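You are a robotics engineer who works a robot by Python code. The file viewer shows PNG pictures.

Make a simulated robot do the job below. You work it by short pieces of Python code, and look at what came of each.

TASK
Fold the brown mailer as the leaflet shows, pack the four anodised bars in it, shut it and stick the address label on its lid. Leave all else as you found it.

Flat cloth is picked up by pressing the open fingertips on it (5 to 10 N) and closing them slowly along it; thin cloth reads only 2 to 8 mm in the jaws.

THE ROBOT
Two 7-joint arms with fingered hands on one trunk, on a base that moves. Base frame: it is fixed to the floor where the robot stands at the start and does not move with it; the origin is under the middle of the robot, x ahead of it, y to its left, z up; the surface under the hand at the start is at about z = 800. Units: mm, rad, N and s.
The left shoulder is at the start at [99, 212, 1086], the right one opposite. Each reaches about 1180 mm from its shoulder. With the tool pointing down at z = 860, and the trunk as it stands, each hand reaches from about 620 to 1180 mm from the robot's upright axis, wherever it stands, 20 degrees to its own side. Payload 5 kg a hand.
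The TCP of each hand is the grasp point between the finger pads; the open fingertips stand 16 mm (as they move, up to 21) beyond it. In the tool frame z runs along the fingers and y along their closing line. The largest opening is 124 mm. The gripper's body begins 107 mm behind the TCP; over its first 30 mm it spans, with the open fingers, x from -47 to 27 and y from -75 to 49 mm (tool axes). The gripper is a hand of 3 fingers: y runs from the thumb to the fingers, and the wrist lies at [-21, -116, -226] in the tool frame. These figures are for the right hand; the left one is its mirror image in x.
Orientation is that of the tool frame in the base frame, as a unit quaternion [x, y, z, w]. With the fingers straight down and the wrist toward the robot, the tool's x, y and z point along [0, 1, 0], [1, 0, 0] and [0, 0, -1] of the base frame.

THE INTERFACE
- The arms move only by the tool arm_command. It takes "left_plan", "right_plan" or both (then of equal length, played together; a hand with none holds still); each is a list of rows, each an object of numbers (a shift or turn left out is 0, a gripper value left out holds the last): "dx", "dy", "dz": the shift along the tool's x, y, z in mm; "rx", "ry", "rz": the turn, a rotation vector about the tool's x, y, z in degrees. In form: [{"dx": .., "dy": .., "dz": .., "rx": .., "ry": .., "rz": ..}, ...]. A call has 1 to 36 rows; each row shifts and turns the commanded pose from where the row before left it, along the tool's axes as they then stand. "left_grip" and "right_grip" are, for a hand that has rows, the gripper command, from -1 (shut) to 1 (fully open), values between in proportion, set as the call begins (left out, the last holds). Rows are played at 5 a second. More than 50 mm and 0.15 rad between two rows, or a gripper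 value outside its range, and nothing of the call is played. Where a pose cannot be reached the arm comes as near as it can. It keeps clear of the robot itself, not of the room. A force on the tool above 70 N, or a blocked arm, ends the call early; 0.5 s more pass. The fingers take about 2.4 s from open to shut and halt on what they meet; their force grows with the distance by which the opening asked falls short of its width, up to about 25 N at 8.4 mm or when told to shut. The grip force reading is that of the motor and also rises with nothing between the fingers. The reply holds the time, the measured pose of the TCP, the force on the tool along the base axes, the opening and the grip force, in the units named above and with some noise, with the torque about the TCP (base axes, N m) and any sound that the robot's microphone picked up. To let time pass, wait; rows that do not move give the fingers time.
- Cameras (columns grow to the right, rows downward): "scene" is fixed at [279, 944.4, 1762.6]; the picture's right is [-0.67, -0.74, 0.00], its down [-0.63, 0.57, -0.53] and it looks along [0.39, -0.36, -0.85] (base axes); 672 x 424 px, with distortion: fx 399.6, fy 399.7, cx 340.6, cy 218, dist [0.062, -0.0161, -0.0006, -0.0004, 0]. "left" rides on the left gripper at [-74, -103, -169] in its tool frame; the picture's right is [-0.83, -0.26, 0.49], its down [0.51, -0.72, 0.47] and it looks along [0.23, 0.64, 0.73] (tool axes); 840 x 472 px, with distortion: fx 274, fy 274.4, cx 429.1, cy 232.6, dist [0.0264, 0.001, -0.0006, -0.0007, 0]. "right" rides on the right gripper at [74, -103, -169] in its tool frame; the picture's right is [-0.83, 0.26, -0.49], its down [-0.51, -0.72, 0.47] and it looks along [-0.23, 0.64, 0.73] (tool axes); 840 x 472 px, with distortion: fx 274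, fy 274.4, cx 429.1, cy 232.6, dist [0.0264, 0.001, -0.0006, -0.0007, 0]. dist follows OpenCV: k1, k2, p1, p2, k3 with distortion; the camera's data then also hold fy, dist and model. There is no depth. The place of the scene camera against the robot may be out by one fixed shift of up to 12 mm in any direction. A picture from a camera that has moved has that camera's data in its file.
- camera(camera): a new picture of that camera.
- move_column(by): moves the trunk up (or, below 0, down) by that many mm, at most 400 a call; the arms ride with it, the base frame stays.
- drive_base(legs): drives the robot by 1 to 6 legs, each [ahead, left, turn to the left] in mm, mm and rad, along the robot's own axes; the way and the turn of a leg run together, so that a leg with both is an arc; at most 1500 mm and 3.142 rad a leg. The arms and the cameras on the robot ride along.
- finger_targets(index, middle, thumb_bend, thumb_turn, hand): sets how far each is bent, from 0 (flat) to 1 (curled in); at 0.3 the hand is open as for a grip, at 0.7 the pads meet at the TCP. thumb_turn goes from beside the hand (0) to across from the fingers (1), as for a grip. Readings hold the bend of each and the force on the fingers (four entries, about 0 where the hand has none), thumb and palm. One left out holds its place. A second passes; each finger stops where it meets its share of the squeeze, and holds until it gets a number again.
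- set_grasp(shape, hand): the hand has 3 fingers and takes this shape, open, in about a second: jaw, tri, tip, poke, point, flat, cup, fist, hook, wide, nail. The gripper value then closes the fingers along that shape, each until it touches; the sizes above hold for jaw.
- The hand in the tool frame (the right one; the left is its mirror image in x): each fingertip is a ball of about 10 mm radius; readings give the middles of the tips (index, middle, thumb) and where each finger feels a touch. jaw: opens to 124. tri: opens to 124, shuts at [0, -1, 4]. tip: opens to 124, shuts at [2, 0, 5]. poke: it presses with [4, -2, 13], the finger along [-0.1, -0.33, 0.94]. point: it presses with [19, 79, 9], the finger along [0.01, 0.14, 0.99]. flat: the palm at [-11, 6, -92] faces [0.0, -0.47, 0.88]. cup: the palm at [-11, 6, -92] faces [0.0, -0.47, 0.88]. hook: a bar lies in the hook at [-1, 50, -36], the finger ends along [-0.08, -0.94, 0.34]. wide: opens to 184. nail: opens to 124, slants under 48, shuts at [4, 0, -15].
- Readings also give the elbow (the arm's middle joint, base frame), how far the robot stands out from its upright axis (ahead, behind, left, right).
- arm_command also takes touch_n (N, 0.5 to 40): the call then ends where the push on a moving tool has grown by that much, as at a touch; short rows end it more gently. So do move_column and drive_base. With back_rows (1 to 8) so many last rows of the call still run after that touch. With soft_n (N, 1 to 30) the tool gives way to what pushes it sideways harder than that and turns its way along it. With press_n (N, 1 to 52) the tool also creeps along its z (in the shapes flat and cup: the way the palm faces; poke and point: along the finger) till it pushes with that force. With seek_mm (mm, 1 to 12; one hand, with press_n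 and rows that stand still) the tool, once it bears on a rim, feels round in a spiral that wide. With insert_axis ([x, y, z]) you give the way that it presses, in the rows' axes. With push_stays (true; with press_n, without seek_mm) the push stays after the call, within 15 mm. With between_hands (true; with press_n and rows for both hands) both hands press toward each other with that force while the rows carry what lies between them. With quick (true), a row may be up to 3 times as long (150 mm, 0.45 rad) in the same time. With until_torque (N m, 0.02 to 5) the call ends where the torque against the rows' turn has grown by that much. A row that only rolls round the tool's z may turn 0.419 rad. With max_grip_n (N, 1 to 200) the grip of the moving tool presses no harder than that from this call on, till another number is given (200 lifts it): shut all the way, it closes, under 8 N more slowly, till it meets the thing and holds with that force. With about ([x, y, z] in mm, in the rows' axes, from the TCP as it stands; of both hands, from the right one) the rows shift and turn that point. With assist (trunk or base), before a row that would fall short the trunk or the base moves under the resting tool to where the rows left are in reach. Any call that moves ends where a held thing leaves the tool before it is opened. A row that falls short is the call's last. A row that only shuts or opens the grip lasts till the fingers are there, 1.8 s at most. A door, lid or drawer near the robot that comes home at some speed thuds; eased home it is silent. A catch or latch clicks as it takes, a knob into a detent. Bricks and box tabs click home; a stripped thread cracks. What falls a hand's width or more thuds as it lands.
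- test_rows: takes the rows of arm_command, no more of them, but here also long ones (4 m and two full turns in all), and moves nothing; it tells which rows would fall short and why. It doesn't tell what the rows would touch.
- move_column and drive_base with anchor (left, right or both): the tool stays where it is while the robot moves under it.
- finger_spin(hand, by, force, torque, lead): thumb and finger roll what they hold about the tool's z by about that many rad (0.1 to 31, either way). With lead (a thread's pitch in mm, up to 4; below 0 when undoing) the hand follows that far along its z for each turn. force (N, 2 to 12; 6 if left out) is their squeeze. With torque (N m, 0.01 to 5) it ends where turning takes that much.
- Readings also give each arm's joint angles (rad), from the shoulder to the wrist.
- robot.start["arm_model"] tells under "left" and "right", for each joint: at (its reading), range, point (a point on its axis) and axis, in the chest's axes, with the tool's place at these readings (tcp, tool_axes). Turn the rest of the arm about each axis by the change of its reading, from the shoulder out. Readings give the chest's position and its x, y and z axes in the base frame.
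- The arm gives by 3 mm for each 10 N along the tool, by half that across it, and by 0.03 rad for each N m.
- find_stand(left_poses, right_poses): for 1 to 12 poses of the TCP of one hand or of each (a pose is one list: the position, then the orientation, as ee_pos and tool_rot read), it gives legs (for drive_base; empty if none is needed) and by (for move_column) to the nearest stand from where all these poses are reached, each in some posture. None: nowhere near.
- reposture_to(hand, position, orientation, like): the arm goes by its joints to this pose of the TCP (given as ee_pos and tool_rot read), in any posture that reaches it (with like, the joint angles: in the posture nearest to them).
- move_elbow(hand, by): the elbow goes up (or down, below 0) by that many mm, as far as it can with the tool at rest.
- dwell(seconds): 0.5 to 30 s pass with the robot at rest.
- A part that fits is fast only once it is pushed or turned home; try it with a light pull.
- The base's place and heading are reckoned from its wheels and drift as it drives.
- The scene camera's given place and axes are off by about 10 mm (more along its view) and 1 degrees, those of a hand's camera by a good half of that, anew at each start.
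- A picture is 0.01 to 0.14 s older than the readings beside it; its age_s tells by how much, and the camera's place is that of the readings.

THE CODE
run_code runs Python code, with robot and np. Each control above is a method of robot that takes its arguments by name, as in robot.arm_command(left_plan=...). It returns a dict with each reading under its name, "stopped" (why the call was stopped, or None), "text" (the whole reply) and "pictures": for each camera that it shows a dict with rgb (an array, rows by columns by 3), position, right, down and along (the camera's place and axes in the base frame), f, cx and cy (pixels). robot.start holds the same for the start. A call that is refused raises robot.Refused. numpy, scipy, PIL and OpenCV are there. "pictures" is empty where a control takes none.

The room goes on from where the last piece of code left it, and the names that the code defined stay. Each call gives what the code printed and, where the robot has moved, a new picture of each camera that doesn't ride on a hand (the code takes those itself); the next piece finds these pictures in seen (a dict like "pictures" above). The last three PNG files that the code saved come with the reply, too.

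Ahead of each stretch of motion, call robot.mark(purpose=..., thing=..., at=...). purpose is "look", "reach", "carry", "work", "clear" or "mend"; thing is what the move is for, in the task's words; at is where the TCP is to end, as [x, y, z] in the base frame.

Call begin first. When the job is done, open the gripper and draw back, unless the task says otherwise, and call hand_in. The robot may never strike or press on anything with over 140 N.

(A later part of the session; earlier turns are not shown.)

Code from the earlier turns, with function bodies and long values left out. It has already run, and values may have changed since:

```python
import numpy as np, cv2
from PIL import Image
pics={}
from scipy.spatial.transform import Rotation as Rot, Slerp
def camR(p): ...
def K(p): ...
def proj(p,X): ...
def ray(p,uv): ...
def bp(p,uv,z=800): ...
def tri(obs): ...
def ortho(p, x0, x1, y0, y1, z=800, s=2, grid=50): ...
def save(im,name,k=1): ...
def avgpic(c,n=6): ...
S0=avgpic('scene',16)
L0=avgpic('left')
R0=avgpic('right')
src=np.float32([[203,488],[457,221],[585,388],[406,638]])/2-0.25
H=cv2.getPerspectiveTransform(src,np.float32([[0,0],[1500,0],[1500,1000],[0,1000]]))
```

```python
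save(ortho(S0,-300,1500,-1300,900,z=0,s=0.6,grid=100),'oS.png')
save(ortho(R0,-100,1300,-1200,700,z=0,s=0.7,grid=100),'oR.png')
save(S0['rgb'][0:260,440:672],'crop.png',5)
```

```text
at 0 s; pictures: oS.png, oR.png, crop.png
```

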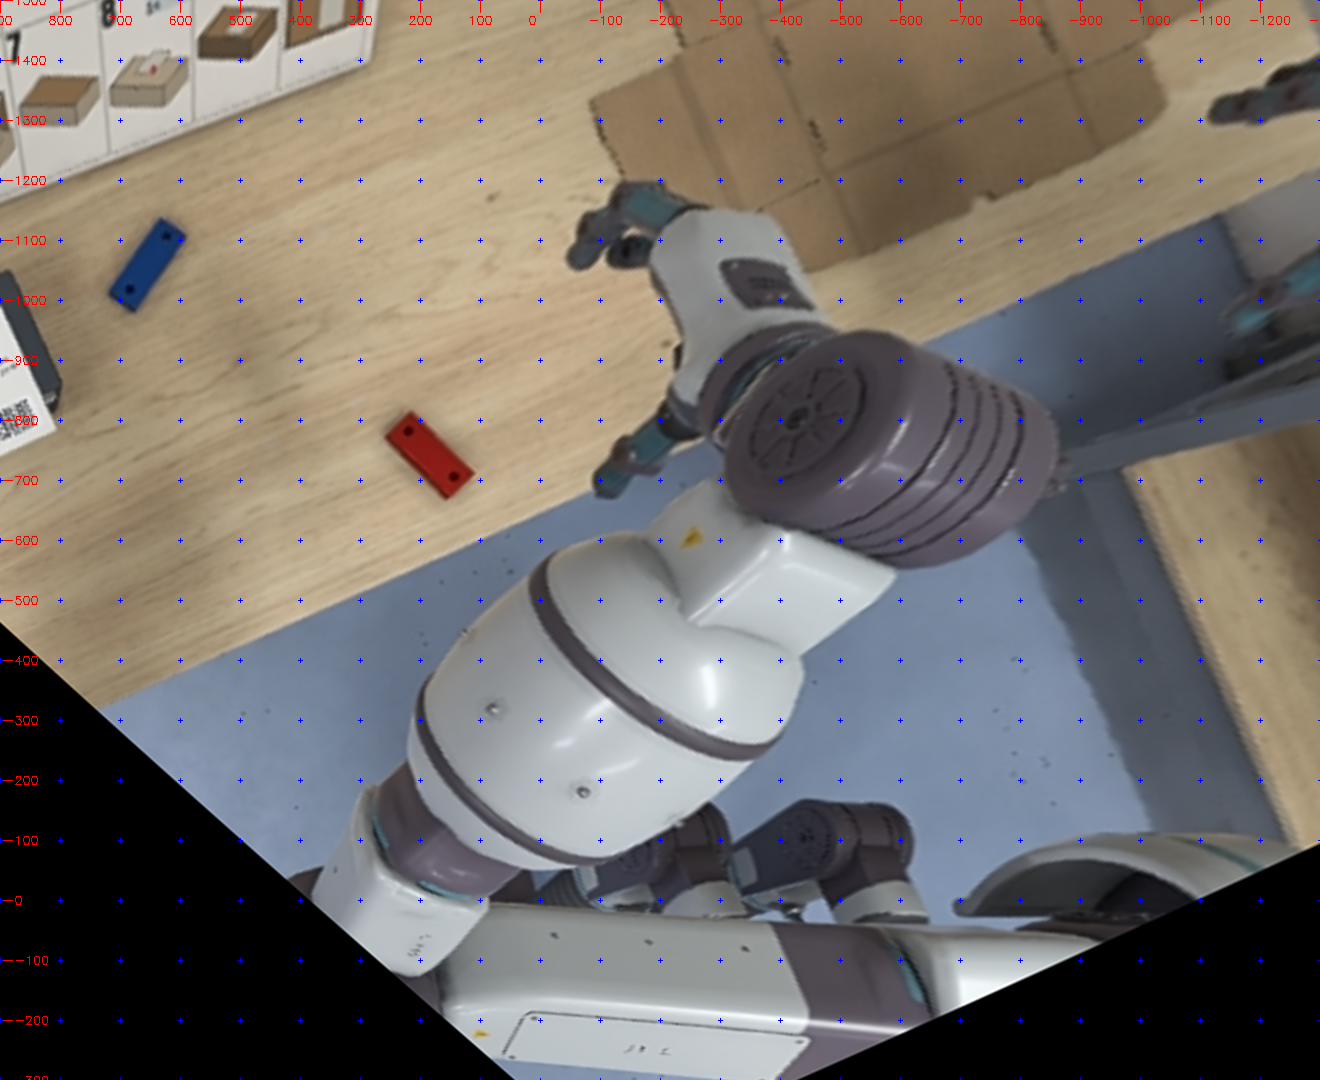

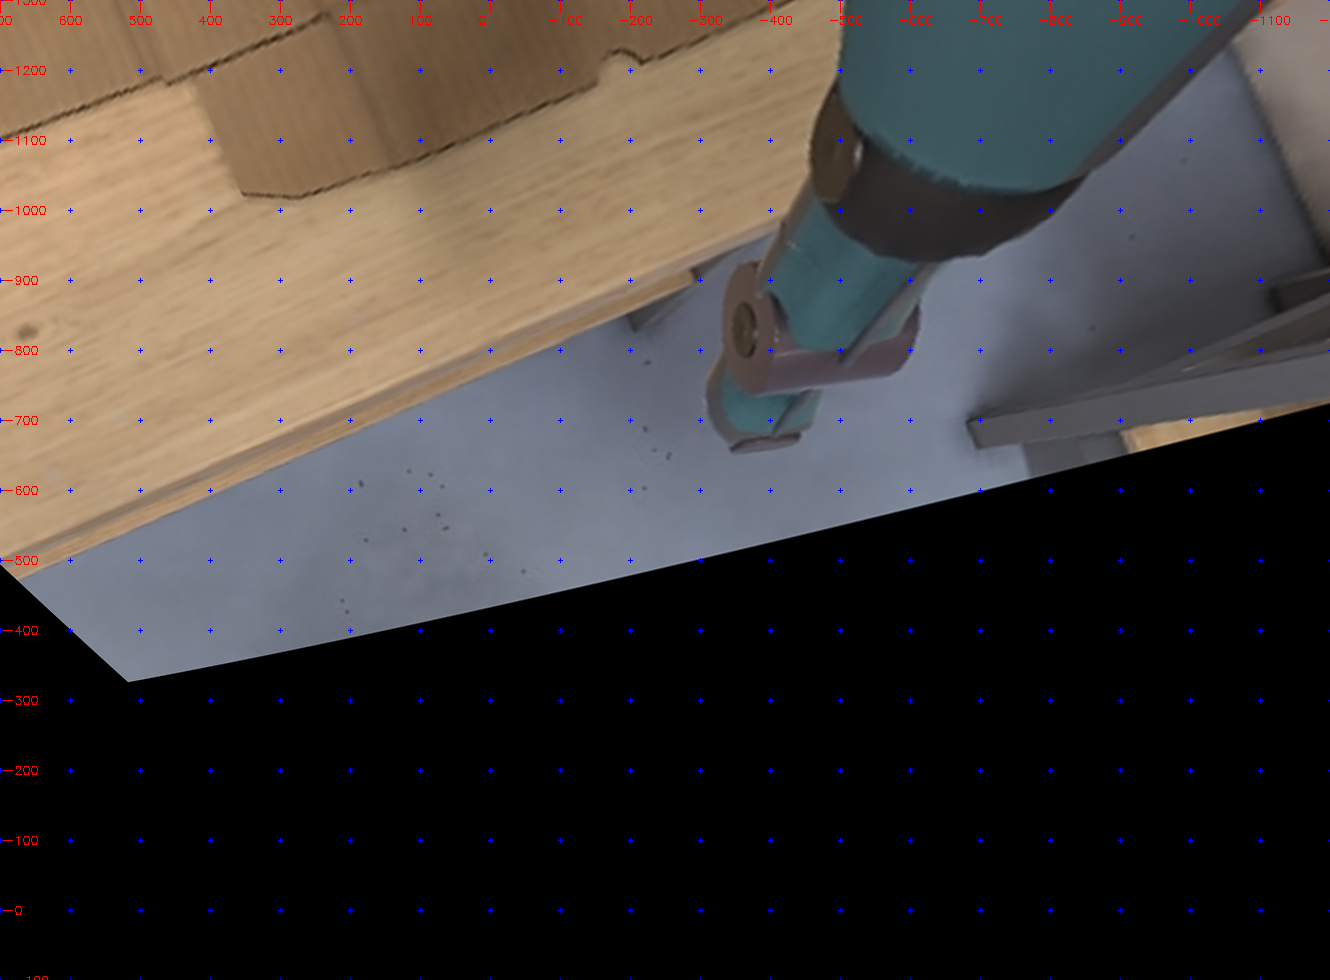

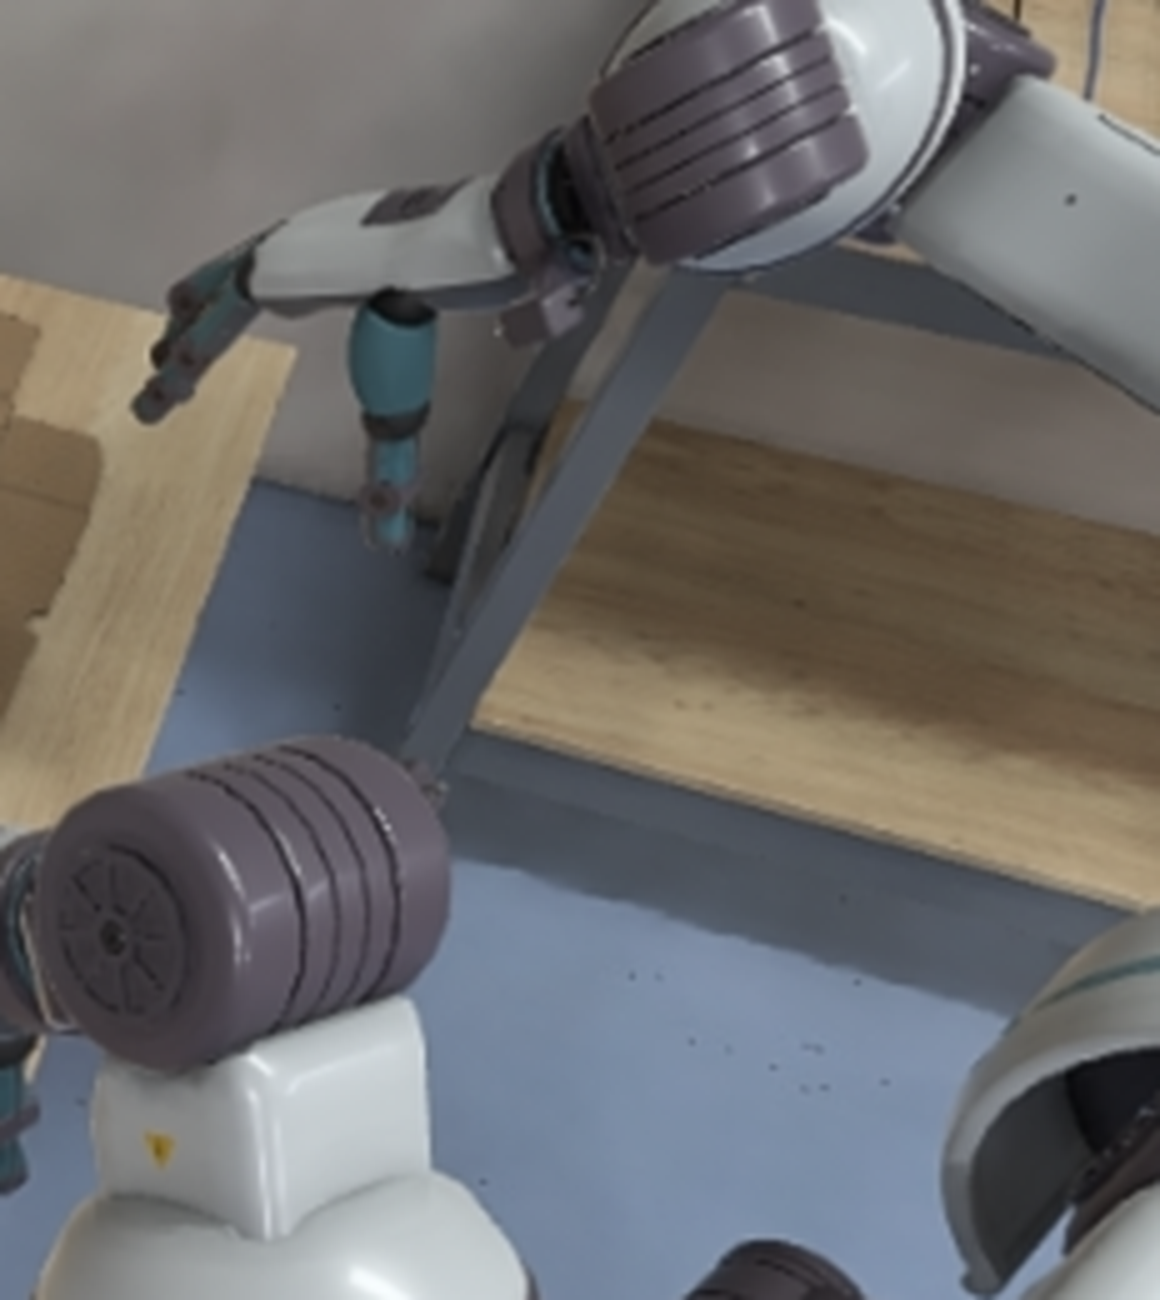

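```python
from scipy.optimize import least_squares
AM=robot.start['arm_model']
def fk(hand,q,full=False):
    m=AM[hand]; R=np.eye(3); t=np.zeros(3); pts=[]
    for i in range(7):
        ax=np.array(m['axis'][i]); ax/=np.linalg.norm(ax); p=np.array(m['point'][i])
        pts.append(R@p+t)
        Ri=Rot.from_rotvec(ax*(q[i]-m['at'][i])).as_matrix()
        t=R@(p-Ri@p)+t; R=R@Ri
    P=R@np.array(m['tcp'])+t; A=R@np.array(m['tool_axes']).T
    return (P,A,np.array(pts)) if full else (P,A)
st=robot.start
print(st['chest position'],st['chest axes'])
C=np.array(st['chest axes']).T; cp=np.array(st['chest position'])
for h in ['left','right']:
    P,A,pts=fk(h,st[h+'_joint angles'],True)
    print(h,C@P+cp,st[h+'_ee_pos']); print((pts@C.T+cp).round())
    print('pts in tool',((pts-P)@A).round())
print(st['text'])
print([m for m in dir(robot) if not m.startswith('_')])
import inspect
for n in ['arm_command','mark','test_rows','find_stand','finger_targets','set_grasp','drive_base','move_column','reposture_to']:
    try: print(n,inspect.signature(getattr(robot,n)))
    except Exception as e: print(n,e)
```

```text
[82.1, 0.1, 1098.0] [[0.8074, 0.0, -0.59], [0.0, 1.0, 0.0], [0.59, 0.0, 0.8074]]
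left [ 515.84532056  544.04719157 1091.95554389] [516.8, 543.8, 1091.3]
[[  98.  128. 1086.]
 [  98.  212. 1086.]
 [  95.  352. 1054.]
 [ 113.  684. 1002.]
 [ 213.  669. 1107.]
 [ 400.  565. 1317.]
 [ 433.  565. 1274.]]
pts in tool [[-416. -418.    6.]
 [-332. -418.    6.]
 [-192. -421.   38.]
 [ 140. -403.   90.]
 [ 125. -303.  -15.]
 [  21. -116. -225.]
 [  21.  -83. -182.]]
right [ 637.73576657   75.29868305 1031.86293465] [638.3, 75.5, 1032.1]
[[  98. -128. 1086.]
 [  98. -212. 1086.]
 [ 233. -261. 1077.]
 [ 558. -346. 1071.]
 [ 571. -215. 1134.]
 [ 522.   54. 1257.]
 [ 555.   54. 1213.]]
pts in tool [[-204. -539.  -54.]
 [-287. -539.  -54.]
 [-337. -405.  -45.]
 [-422.  -79.  -39.]
 [-291.  -67. -102.]
 [ -21. -116. -225.]
 [ -21.  -83. -182.]]
time_s: 0.0
left_ee_pos: [516.8, 543.8, 1091.3]
left_tool_rot: [0.707, 0.707, 0.0, 0.0]
left_contact_force: [-0.5, 0.2, 0.1]
left_ft_torque: [-0.02, 0.02, -0.02]
left_finger_gap: 123.6
left_gripper_force: 0.0
left_shape: jaw
left_bend: [0.3, 0.3, 0.3, 0.97]
left_finger forces: [0.0, 0.1, 0.1, 0.0, 0.1, 0.1]
left_fingertips: [[-9.5, 70.7, 4.2], [15.9, 71.6, 4.9], [0.1, -72.3, 2.3]]
left_joint angles: [0.529, 1.34, 0.88, 2.105, 1.484, -1.758, 0.358]
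left_elbow: [115.0, 684.2, 999.3]
right_ee_pos: [638.3, 75.5, 1032.1]
right_tool_rot: [0.707, 0.708, 0.0, -0.001]
right_contact_force: [-0.5, -0.1, 0.2]
right_ft_torque: [0.03, 0.01, -0.02]
right_finger_gap: 123.5
right_gripper_force: 0.0
right_shape: jaw
right_bend: [0.3, 0.3, 0.3, 0.97]
right_finger forces: [0.0, 0.0, 0.0, 0.1, 0.0, 0.0]
right_fingertips: [[8.3, 70.6, 3.4], [-16.4, 72.3, 5.5], [0.3, -71.8, 2.5]]
right_joint angles: [2.133, 0.351, -1.098, 2.08, 1.028, -2.011, 1.442]
right_elbow: [560.3, -343.6, 1071.2]
trunk travel left (down, up): [-275.0, 288.0]
robot x, y, heading: [1.3, 1.7, -0.001]
stands out: [734.0, 297.0, 765.0, 430.0]
chest position: [82.1, 0.1, 1098.0]
chest axes: [[0.8074, 0.0, -0.59], [0.0, 1.0, 0.0], [0.59, 0.0, 0.8074]]
['Refused', 'start']
arm_command (**given)
mark (**given)
test_rows (**given)
find_stand (**given)
finger_targets (**given)
set_grasp (**given)
drive_base (**given)
move_column (**given)
reposture_to (**given)
at 0 s; pictures: none, as the robot has not moved
```

```python
ST=dict(robot.start); CMD={}
LOG=[]
def upd(r):
    for k,v in r.items():
        if k not in('pictures','text'): ST[k]=v
    return r
def meas(h): return np.array(ST[h+'_ee_pos'],float),Rot.from_quat(ST[h+'_tool_rot']).as_matrix()
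def sync(hs=('left','right')):
    for h in hs: CMD[h]=meas(h)
sync()
VIEWS=[]
def snap(c,n=3,tag=''):
    rs=[robot.camera(camera=c) for _ in range(n)]
    ps=[r['pictures'][c] for r in rs]
    p=dict(ps[-1]); p['rgb']=np.mean([q['rgb'].astype(float) for q in ps],0).round().astype(np.uint8)
    for k in ['position','right','down','along']: p[k]=np.mean([q[k] for q in ps],0)
    p['cam']=c; p['tag']=tag; p['base']=list(ST['robot x, y, heading'])
    VIEWS.append(p); return p
for p,c in((S0,'scene'),(L0,'left'),(R0,'right')):
    p['cam']=c;p['tag']='start';p['base']=list(ST['robot x, y, heading']);VIEWS.append(p)
def twist(dx,dy,th):
    if abs(th)<1e-6: return [dx,dy,0.]
    V=np.array([[np.sin(th),-(1-np.cos(th))],[1-np.cos(th),np.sin(th)]])/th
    a=np.linalg.solve(V,[dx,dy]); return [float(a[0]),float(a[1]),float(th)]
robot.mark(purpose='reach',thing='brown mailer',at=[767,157,1032])
r=upd(robot.drive_base(legs=[twist(208,-162,np.radians(23))]))
print(r['text']); sync()
L1=snap('left',tag='drv');R1=snap('right',tag='drv')
r=upd(robot.move_column(by=130))
print(r['text']); sync()
L2=snap('left',tag='col');R2=snap('right',tag='col')
save(R1['rgb'],'a.png',1.5);save(L2['rgb'],'b.png',1.5);save(R2['rgb'],'c.png',1.5)
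```

```text
time_s: 2.5
left_ee_pos: [477.8, 538.1, 1092.4]
left_tool_rot: [0.558, 0.83, 0.0, 0.0]
left_contact_force: [-0.3, -0.4, -0.2]
left_ft_torque: [0.0, -0.03, 0.02]
left_finger_gap: 123.6
left_gripper_force: 0.1
left_shape: jaw
left_bend: [0.3, 0.3, 0.3, 0.97]
left_finger forces: [0.0, 0.0, 0.1, 0.1, 0.1, 0.0]
left_fingertips: [[-9.5, 70.7, 4.2], [15.9, 71.6, 4.9], [0.1, -72.3, 2.3]]
left_joint angles: [0.529, 1.34, 0.88, 2.105, 1.484, -1.758, 0.358]
left_elbow: [51.8, 514.3, 1002.3]
right_ee_pos: [769.6, 151.1, 1032.1]
right_tool_rot: [0.557, 0.83, -0.001, 0.0]
right_contact_force: [-0.4, 0.5, 0.1]
right_ft_torque: [-0.02, 0.0, 0.0]
right_finger_gap: 124.0
right_gripper_force: 0.0
right_shape: jaw
right_bend: [0.3, 0.3, 0.3, 0.97]
right_finger forces: [0.0, 0.0, 0.1, 0.1, 0.0, 0.1]
right_fingertips: [[8.3, 70.6, 3.4], [-16.4, 72.3, 5.5], [0.3, -71.8, 2.5]]
right_joint angles: [2.133, 0.351, -1.098, 2.08, 1.028, -2.011, 1.442]
right_elbow: [859.6, -269.4, 1069.1]
trunk travel left (down, up): [-275.0, 288.0]
robot x, y, heading: [211.8, -163.0, 0.384]
stands out: [734.0, 297.0, 765.0, 429.0]
chest position: [284.9, -128.5, 1098.3]
chest axes: [[0.7472, 0.3063, -0.5898], [-0.3798, 0.9251, -0.0007], [0.5454, 0.2245, 0.8076]]
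time_s: 4.7
left_ee_pos: [479.5, 538.1, 1220.1]
left_tool_rot: [0.558, 0.83, -0.001, -0.001]
left_contact_force: [0.4, 0.1, 0.8]
left_ft_torque: [-0.03, 0.04, -0.01]
left_finger_gap: 123.6
left_gripper_force: 0.1
left_shape: jaw
left_bend: [0.3, 0.3, 0.3, 0.97]
left_finger forces: [0.0, 0.0, 0.1, 0.0, 0.1, 0.0]
left_fingertips: [[-9.5, 70.7, 4.2], [15.9, 71.6, 4.9], [0.1, -72.3, 2.3]]
left_joint angles: [0.637, 1.347, 0.66, 2.063, 1.459, -1.772, 0.356]
left_elbow: [55.1, 514.6, 1130.6]
right_ee_pos: [770.9, 150.2, 1161.4]
right_tool_rot: [0.557, 0.83, -0.002, 0.0]
right_contact_force: [0.3, 0.5, -0.2]
right_ft_torque: [0.03, 0.02, 0.0]
right_finger_gap: 124.0
right_gripper_force: 0.2
right_shape: jaw
right_bend: [0.3, 0.3, 0.3, 0.97]
right_finger forces: [0.0, 0.1, 0.1, 0.0, 0.0, 0.0]
right_fingertips: [[8.3, 70.6, 3.4], [-16.4, 72.3, 5.5], [0.3, -71.8, 2.5]]
right_joint angles: [2.0, 0.339, -1.068, 2.028, 0.997, -2.012, 1.377]
right_elbow: [838.4, -273.3, 1184.7]
trunk travel left (down, up): [-405.0, 158.0]
robot x, y, heading: [212.3, -163.2, 0.384]
stands out: [735.0, 269.0, 765.0, 424.0]
chest position: [264.0, -138.1, 1218.6]
chest axes: [[0.8053, 0.3305, -0.4922], [-0.3798, 0.9251, -0.0002], [0.4553, 0.1871, 0.8705]]
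at 5 s; pictures: scene, a.png, b.png, c.png
```

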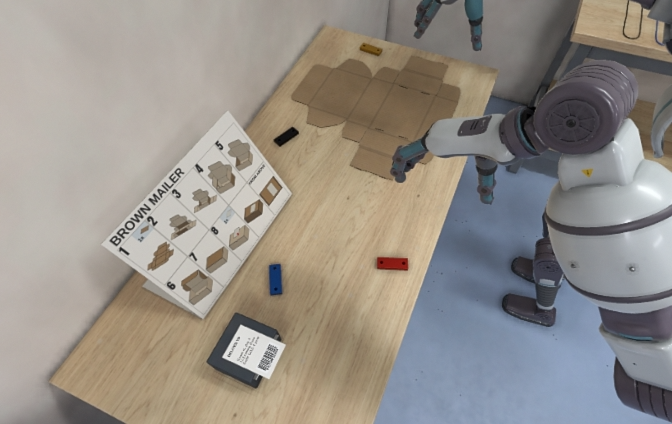

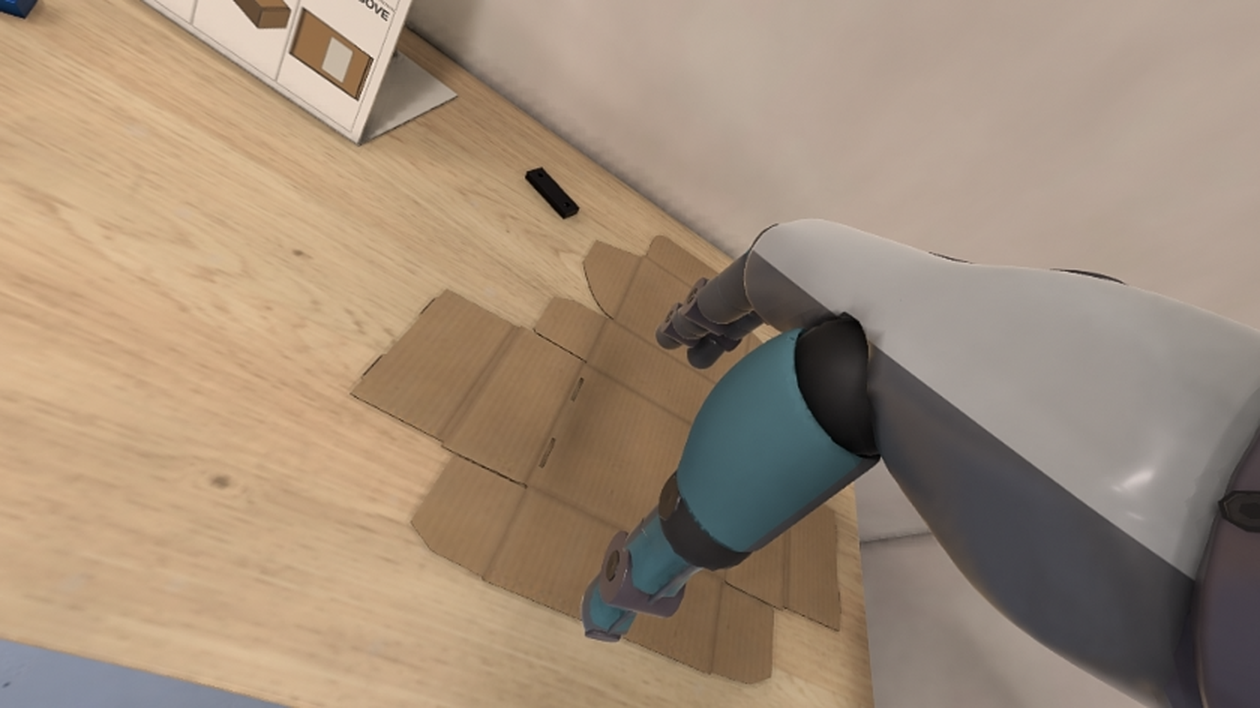

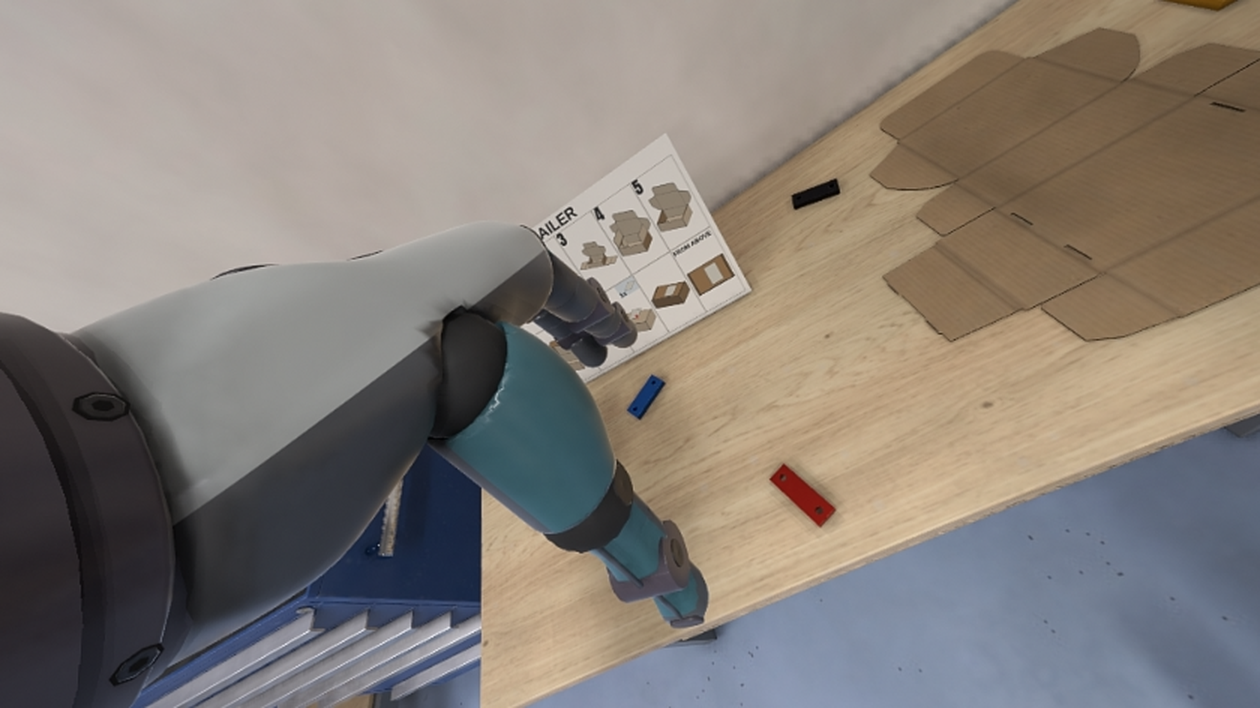

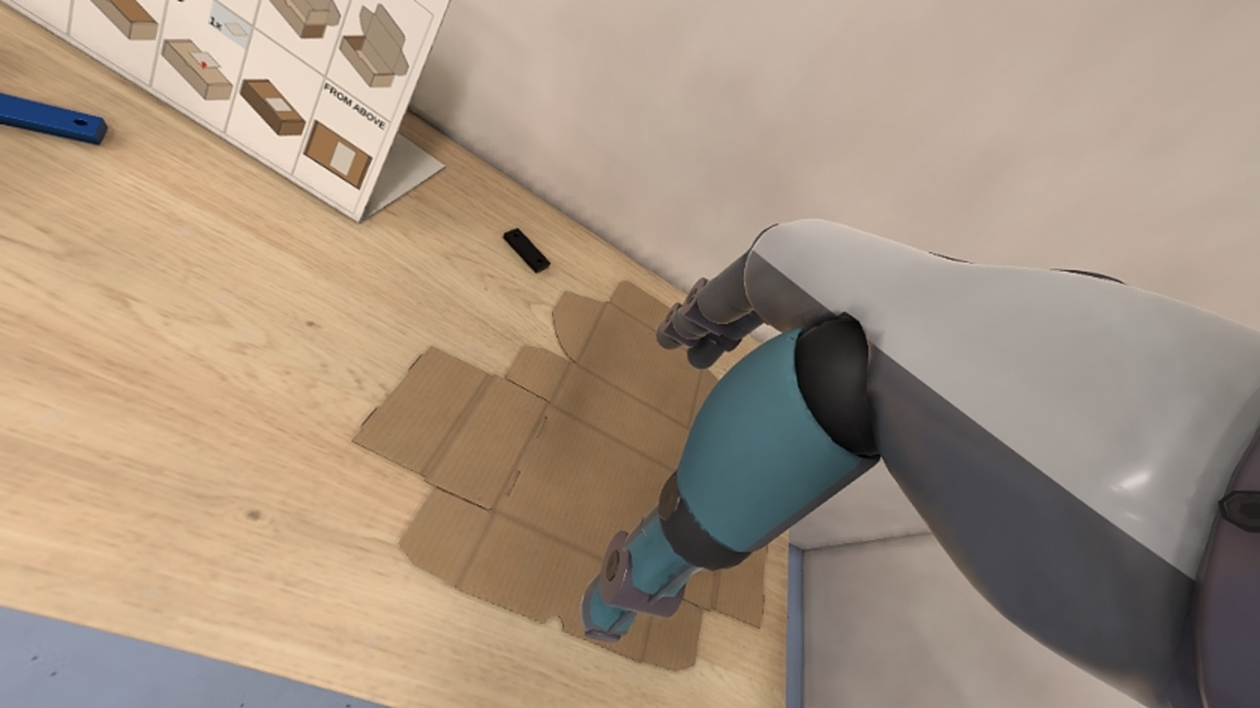

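```python
from scipy.interpolate import PchipInterpolator
from scipy.spatial.transform import RotationSpline
BO=np.array([897.,105.,800.]); BY=np.radians(22.5)
def Rz(a): return Rot.from_euler('z',a).as_matrix()
def W(a,l=None,z=None):
    v=np.array(a,float) if l is None else np.array([a,l,z],float)
    return BO+v@Rz(BY).T
def Bx(P): return (np.asarray(P,float)-BO)@Rz(BY)
R00=np.array([[0,1,0],[1,0,0],[0,0,-1.]]).T
def HR(yaw=0,pitch=0,roll=0):
    return Rz(BY+np.radians(yaw))@R00@Rot.from_euler('x',-pitch,degrees=True).as_matrix()@Rot.from_euler('y',roll,degrees=True).as_matrix()
def pose(pt,R,tip=(0,0,0)):
    # tool-frame point tip goes to box-frame point pt
    return (W(pt)-R@np.array(tip,float),R)
def dense(start,wps,tip=(0,0,0),smooth=True):
    tip=np.array(tip,float)
    ps=[start]+list(wps)
    X=np.array([p+R@tip for p,R in ps]); Rs=Rot.from_matrix(np.array([R for p,R in ps]))
    d=np.linalg.norm(np.diff(X,axis=0),axis=1); a=(Rs[:-1].inv()*Rs[1:]).magnitude()
    s=np.r_[0,np.cumsum(np.hypot(d,a*250)+1e-6)]
    t=np.linspace(0,s[-1],400)
    if smooth and len(ps)>2: Xd=PchipInterpolator(s,X)(t)
    else: Xd=np.stack([np.interp(t,s,X[:,i]) for i in range(3)],1)
    Rd=Slerp(s,Rs)(np.clip(t,0,s[-1]))
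    return Xd-Rd.apply(tip),Rd
def cost(D,mm,rad):
    P,R=D
    c=np.maximum(np.linalg.norm(np.diff(P,axis=0),axis=1)/mm,(R[:-1].inv()*R[1:]).magnitude()/rad)+1e-9
    return np.r_[0,np.cumsum(c)]
def sample(D,n,mm,rad,ease):
    P,R=D; c=cost(D,mm,rad)
    w=np.ones(n)
    if ease and n>=4: w[0]=w[-1]=0.45; w[1]=w[-2]=0.8
    f=np.cumsum(w)/w.sum()*c[-1]
    idx=np.clip(np.interp(f,c,np.arange(len(c))),0,len(c)-1)
    Pn=np.stack([np.interp(idx,np.arange(len(c)),P[:,i]) for i in range(3)],1)
    Rn=Slerp(np.arange(len(c)),R)(idx).as_matrix()
    return list(zip(Pn,Rn))
def torows(start,poses):
    rows=[];p0,R0_=start
    for p,R in poses:
        d=R0_.T@(p-p0); rv=np.degrees(Rot.from_matrix(R0_.T@R).as_rotvec())
        rows.append(dict(dx=float(d[0]),dy=float(d[1]),dz=float(d[2]),rx=float(rv[0]),ry=float(rv[1]),rz=float(rv[2])))
        p0,R0_=p,R
    return rows
def plan(left=None,right=None,mm=40,rad=0.12,ltip=(0,0,0),rtip=(0,0,0),ease=True,smooth=True,nmin=1,hold=0):
    Ds={}
    if left is not None: Ds['left']=dense(CMD['left'],left,ltip,smooth)
    if right is not None: Ds['right']=dense(CMD['right'],right,rtip,smooth)
    c=max(cost(D,mm,rad)[-1] for D in Ds.values())
    n=max(nmin,int(np.ceil(c-1e-3)))
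    if ease and n>=3: n=int(np.ceil(max(c+1.5,n)))
    out={h:sample(D,n,mm,rad,ease) for h,D in Ds.items()}
    for h in out: out[h]+= [out[h][-1]]*hold
    return out
def brief(hs=('left','right')):
    for h in hs:
        p,R=meas(h); pc,Rc=CMD[h]
        e=(p-pc)@Rz(BY); er=np.degrees(Rot.from_matrix(R@Rc.T).magnitude())
        tips=Bx(p+np.array(ST[h+'_fingertips'])@R.T).round(1).tolist()
        F=(np.array(ST[h+'_contact_force'])@Rz(BY)).round(1)
        print(f"{h[0].upper()} t={ST['time_s']} tcp{Bx(p).round(1)} err{e.round(1)} {er:.1f}deg F{F} gap {ST[h+'_finger_gap']} ff{ST[h+'_finger forces']}\n   tips{tips} q{ST[h+'_joint angles']} elb{Bx(ST[h+'_elbow']).round()}")
def extra(r):
    ex=[l for l in r['text'].split('\n') if not any(l.startswith(k+':') for k in robot.start.keys())]
    if ex: print('  >>',' | '.join(ex))
    if r['stopped']: print('  STOPPED:',r['stopped'])
def play(pl,quiet=False,**kw):
    n=len(next(iter(pl.values()))); i=0
    while i<n:
        m=n-i if n-i<=36 else min(36,(n-i+1)//2) if n-i<=72 else 36
        args=dict(kw)
        for h,ps in pl.items(): args[h+'_plan']=torows(CMD[h],ps[i:i+m])
        r=upd(robot.arm_command(**args)); LOG.append(r['text'])
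        for h,ps in pl.items(): CMD[h]=ps[i+m-1]
        extra(r)
        i+=m
        if r['stopped']: break
    if not quiet: brief(list(pl.keys()))
    if r['stopped'] or 'press_n' in kw or 'soft_n' in kw: sync(list(pl.keys()))
    return r
def test(pl):
    args={}
    for h,ps in pl.items():
        k=int(np.ceil(len(ps)/36)); pp=ps[::-1][::k][::-1]
        args[h+'_plan']=torows(CMD[h],pp)
    r=robot.test_rows(**args); print('test:',r['text'][:700]); return r
def mark(purpose,thing,p): robot.mark(purpose=purpose,thing=thing,at=[float(round(v,1)) for v in p])
pl=plan(left=[pose((0,70,170),HR(-60))],right=[pose((-130,-55,140),HR(15))])
print(len(pl['left'])); test(pl)
print(Bx(CMD['left'][0]),Bx(CMD['right'][0]))
```

```text
17
test: every row is in reach
left fingertips at the last pose, as now bent (base frame): [[923.0, 120.0, 969.0], [939.0, 139.0, 968.0], [814.0, 214.0, 971.0]]
right fingertips at the last pose, as now bent (base frame): [[848.0, 56.0, 937.0], [864.0, 37.0, 935.0], [740.0, -38.0, 938.0]]
[-219.97951027  559.90255854  420.1       ] [-99.20391791  90.01573569 361.4       ]
at 5 s; pictures: scene
```

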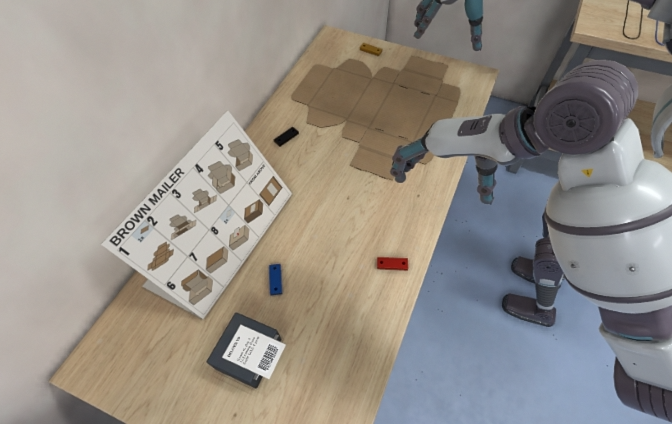

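```python
mark('reach','brown mailer',W(-130,-55,140))
r=upd(robot.set_grasp(shape='poke',hand='left')); extra(r)
r=upd(robot.set_grasp(shape='nail',hand='right')); extra(r)
print(r['text'])
Rn124=snap('right',tag='nail124')
pl=plan(left=[pose((-80,260,270),HR(-35))],right=[pose((-115,0,240),HR(8))])
play(pl,right_grip=-0.25)
L3=snap('left',tag='in1');R3=snap('right',tag='in1')
pl=plan(left=[pose((0,80,150),HR(-60))],right=[pose((-130,-55,120),HR(15))])
r=play(pl)
L4=snap('left',tag='in2');R4=snap('right',tag='in2')
print(r['text'])
save(L3['rgb'],'a.png',1.5);save(L4['rgb'],'b.png',1.5);save(R4['rgb'],'c.png',2)
```

```text
time_s: 7.2
left_ee_pos: [479.2, 537.9, 1221.7]
left_tool_rot: [0.558, 0.83, -0.001, -0.001]
left_contact_force: [0.4, 0.6, 0.8]
left_ft_torque: [-0.01, 0.02, 0.02]
left_finger_gap: 0.0
left_gripper_force: 0.0
left_shape: poke
left_bend: [0.71, 0.93, 1.0, 1.0]
left_finger forces: [0.1, 0.1, 0.1, 0.0, 0.0, 0.0]
left_fingertips: [[-4.1, 0.5, 3.7], [13.3, -5.3, -56.8], [-8.3, -4.5, -49.3]]
left_joint angles: [0.637, 1.349, 0.66, 2.063, 1.459, -1.772, 0.356]
left_elbow: [60.2, 516.1, 1129.5]
right_ee_pos: [769.8, 148.6, 1160.5]
right_tool_rot: [0.557, 0.83, -0.001, 0.001]
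right_contact_force: [-0.6, -0.4, 0.6]
right_ft_torque: [-0.03, 0.01, -0.04]
right_finger_gap: 116.1
right_gripper_force: 0.0
right_shape: nail
right_bend: [0.31, 0.9, 0.3, 0.97]
right_finger forces: [0.1, 0.0, 0.0, 0.1, 0.0, 0.0]
right_fingertips: [[0.3, 71.1, 3.2], [-13.5, -4.2, -51.1], [0.3, -71.8, 2.5]]
right_joint angles: [2.0, 0.339, -1.068, 2.028, 0.997, -2.012, 1.379]
right_elbow: [837.6, -271.6, 1186.6]
trunk travel left (down, up): [-405.0, 158.0]
robot x, y, heading: [212.2, -163.3, 0.384]
stands out: [721.0, 270.0, 765.0, 424.0]
chest position: [263.6, -138.6, 1218.7]
chest axes: [[0.8054, 0.3307, -0.4918], [-0.3798, 0.9251, 0.0], [0.455, 0.1868, 0.8707]]
  >> left joints allow a turn about the tool's z of: [3.316, -2.618] | right joints allow a turn about the tool's z of: [2.269, -4.189]
L t=10.4 tcp[-79.  259.7 272.1] err[ 1.  -0.3  2.1] 0.3deg F[ 0.4 -0.3  0.2] gap 0.0 ff[0.1, 0.0, 0.0, 0.0, 0.1, 0.0]
   tips[[-81.0, 256.1, 268.4], [-75.7, 273.7, 328.9], [-87.7, 255.9, 321.5]] q[-0.049, 2.155, 0.527, 2.105, 1.765, -0.606, 0.293] elb[-483.  618.  630.]
R t=10.4 tcp[-114.2    0.4  240.7] err[0.8 0.4 0.7] 0.4deg F[ 0.3 -0.1  0.4] gap 44.6 ff[0.1, 0.0, 0.1, 0.0, 0.0, 0.1]
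   tips[[-81.9, 7.7, 255.2], [-117.2, -12.9, 297.5], [-148.5, -2.1, 256.9]] q[2.011, 0.684, -1.354, 2.244, 0.99, -1.611, 1.347] elb[-270. -470.  389.]
  >> left joints allow a turn about the tool's z of: [1.047, -0.175] | right joints allow a turn about the tool's z of: [1.745, -4.189]
L t=12.7 tcp[  1.4  79.6 152.8] err[ 1.4 -0.4  2.8] 0.2deg F[-1.1 -0.5 -0.3] gap 0.0 ff[0.0, 0.0, 0.0, 0.0, 0.0, 0.1]
   tips[[-1.9, 77.1, 149.1], [10.2, 91.1, 209.6], [-8.1, 80.1, 202.2]] q[-0.642, 2.454, 0.932, 1.813, 1.908, -0.51, -0.14] elb[-295.  509.  544.]
R t=12.7 tcp[-128.5  -52.8  120.6] err[1.5 2.2 0.6] 0.4deg F[0.5 0.3 0.1] gap 44.6 ff[0.1, 0.0, 0.1, 0.0, 0.1, 0.1]
   tips[[-97.2, -41.7, 134.9], [-129.7, -66.1, 177.4], [-162.2, -59.3, 136.9]] q[1.833, 0.862, -1.464, 2.307, 0.792, -1.375, 1.218] elb[-335. -534.  329.]
time_s: 12.7
left_ee_pos: [867.8, 179.1, 952.8]
left_tool_rot: [0.897, 0.442, 0.0, 0.002]
left_contact_force: [-0.8, -0.9, -0.3]
left_ft_torque: [-0.01, -0.03, 0.04]
left_finger_gap: 0.0
left_gripper_force: 0.0
left_shape: poke
left_bend: [0.71, 0.93, 1.0, 1.0]
left_finger forces: [0.0, 0.0, 0.0, 0.0, 0.0, 0.1]
left_fingertips: [[-4.1, 0.5, 3.7], [13.3, -5.3, -56.8], [-8.1, -5.0, -49.4]]
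left_joint angles: [-0.642, 2.454, 0.932, 1.813, 1.908, -0.51, -0.14]
left_elbow: [429.9, 462.0, 1344.3]
right_ee_pos: [798.5, 7.0, 920.6]
right_tool_rot: [0.445, 0.896, 0.0, 0.002]
right_contact_force: [0.3, 0.5, 0.1]
right_ft_torque: [0.02, 0.0, 0.0]
right_finger_gap: 44.6
right_gripper_force: 0.0
right_shape: nail
right_bend: [0.65, 0.93, 0.46, 1.0]
right_finger forces: [0.1, 0.0, 0.1, 0.0, 0.1, 0.1]
right_fingertips: [[2.8, 33.1, -14.3], [-12.7, -4.4, -56.8], [2.2, -34.2, -16.4]]
right_joint angles: [1.833, 0.862, -1.464, 2.307, 0.792, -1.375, 1.218]
right_elbow: [791.7, -517.1, 1129.1]
left joints allow a turn about the tool's z of: [1.047, -0.175]
right joints allow a turn about the tool's z of: [1.745, -4.189]
trunk travel left (down, up): [-405.0, 158.0]
robot x, y, heading: [212.2, -163.3, 0.384]
stands out: [792.0, 269.0, 589.0, 631.0]
chest position: [263.5, -139.4, 1220.2]
chest axes: [[0.8068, 0.3312, -0.4892], [-0.3799, 0.925, -0.0002], [0.4525, 0.186, 0.8722]]
at 13 s; pictures: scene, a.png, b.png, c.png
```

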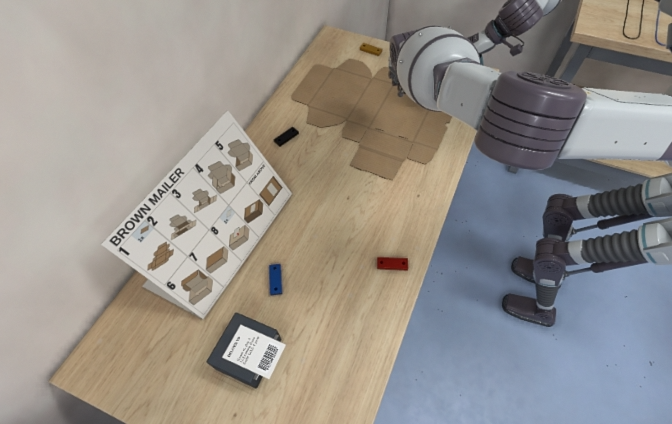

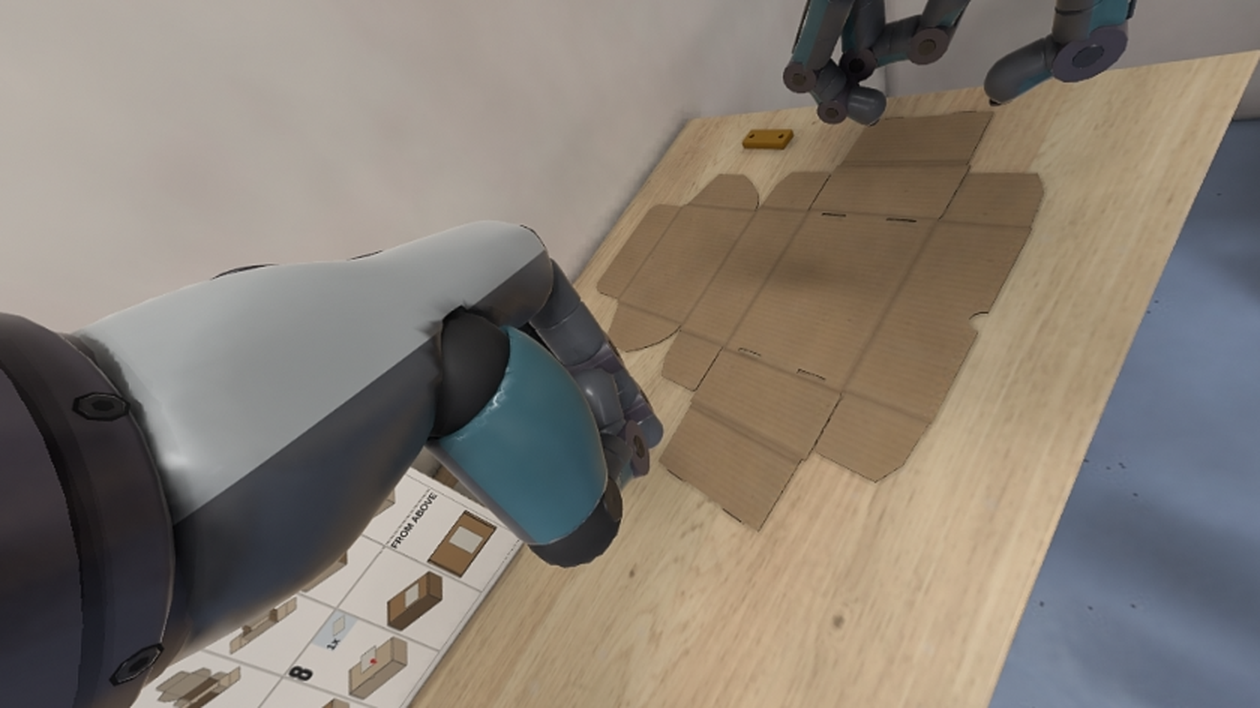

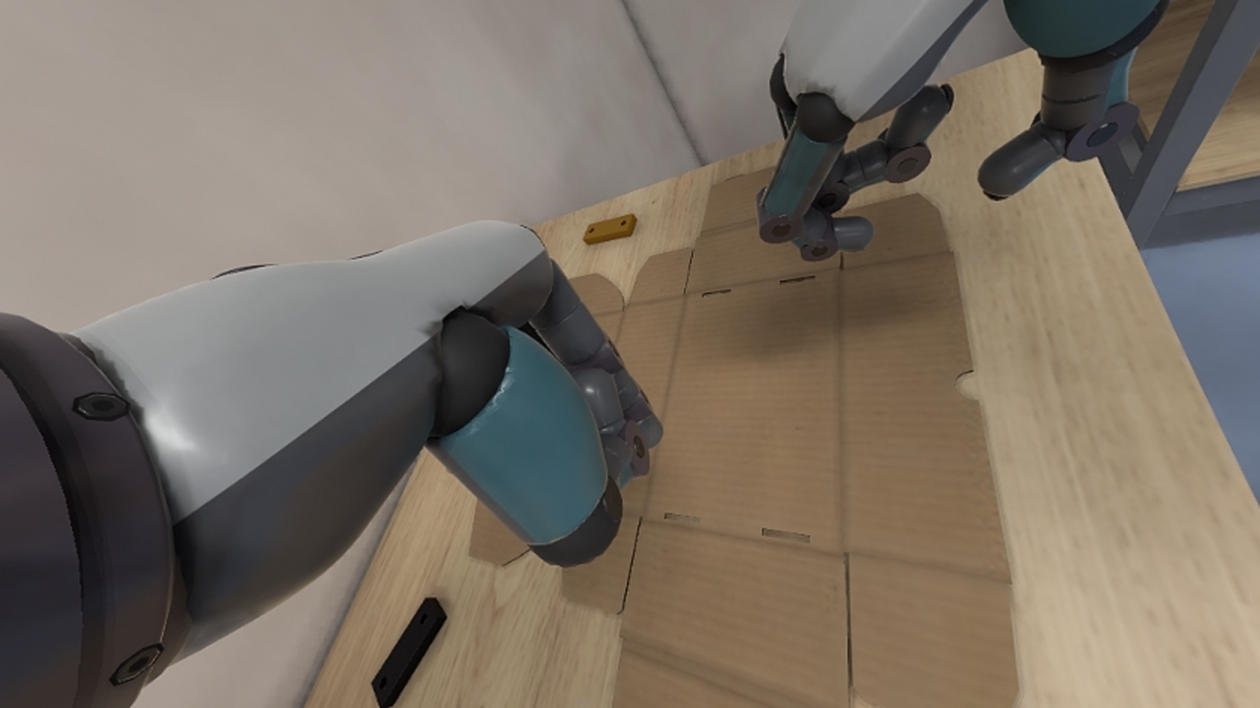

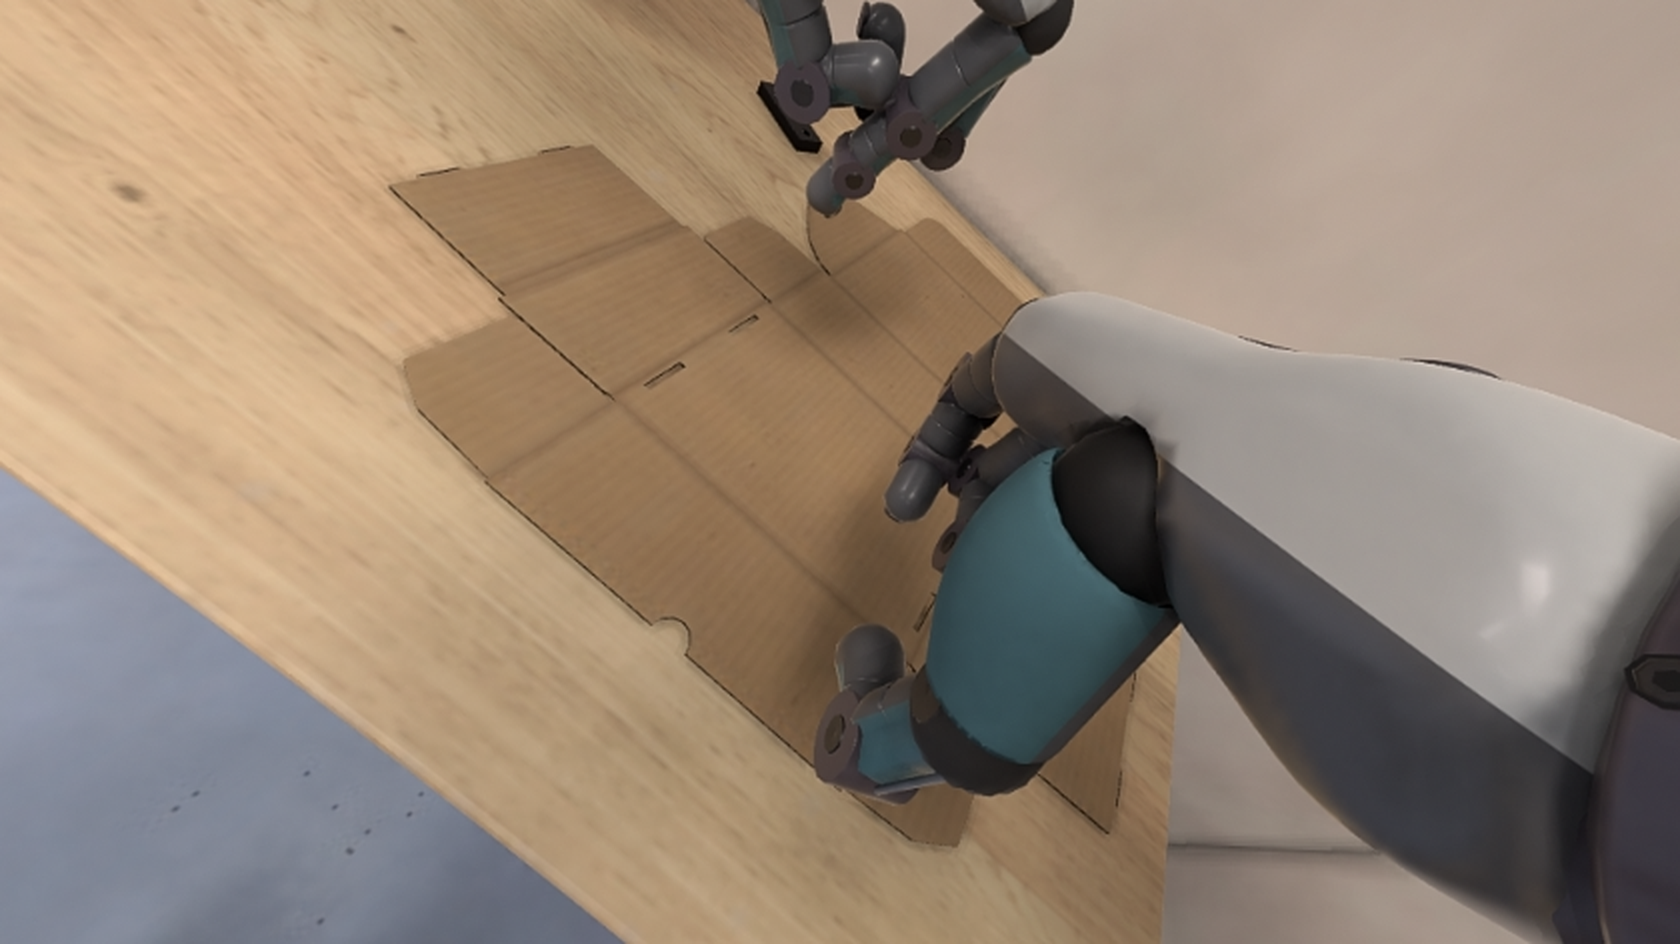

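```python
def orthoB(p,a0=-200,a1=400,l0=-320,l1=320,z=1.5,s=1.5,grid=50):
    xs=a1-np.arange(int((a1-a0)*s))/s; ys=l1-np.arange(int((l1-l0)*s))/s
    XX,YY=np.meshgrid(xs,ys,indexing='ij')
    uv=proj(p,W(np.stack([XX.ravel(),YY.ravel(),np.full(XX.size,z)],1))).astype(np.float32).reshape(*XX.shape,2)
    im=cv2.remap(np.ascontiguousarray(p['rgb']),uv[...,0],uv[...,1],cv2.INTER_CUBIC)
    if grid:
        for x in range(int(np.ceil(a0/grid))*grid,int(a1)+1,grid):
            r=int(round((a1-x)*s)); cv2.putText(im,str(x),(2,r+4),0,0.4,(255,0,0),1)
            for y in range(int(np.ceil(l0/grid))*grid,int(l1)+1,grid):
                c=int(round((l1-y)*s)); cv2.drawMarker(im,(c,r),(0,0,255),cv2.MARKER_CROSS,5,1)
        for y in range(int(np.ceil(l0/grid))*grid,int(l1)+1,grid):
            c=int(round((l1-y)*s)); cv2.putText(im,str(y),(c-12,12),0,0.4,(255,0,0),1)
    return im
save(orthoB(L3,s=2.2),'a.png'); 
save(np.vstack([np.hstack([orthoB(v,s=1.1) for v in (R1,R3)]),np.hstack([orthoB(v,s=1.1) for v in (R4,L4)])]),'b.png')
save(L4['rgb'][0:200,480:800],'c.png',5)
```

```text
at 13 s; pictures: a.png, b.png, c.png
```

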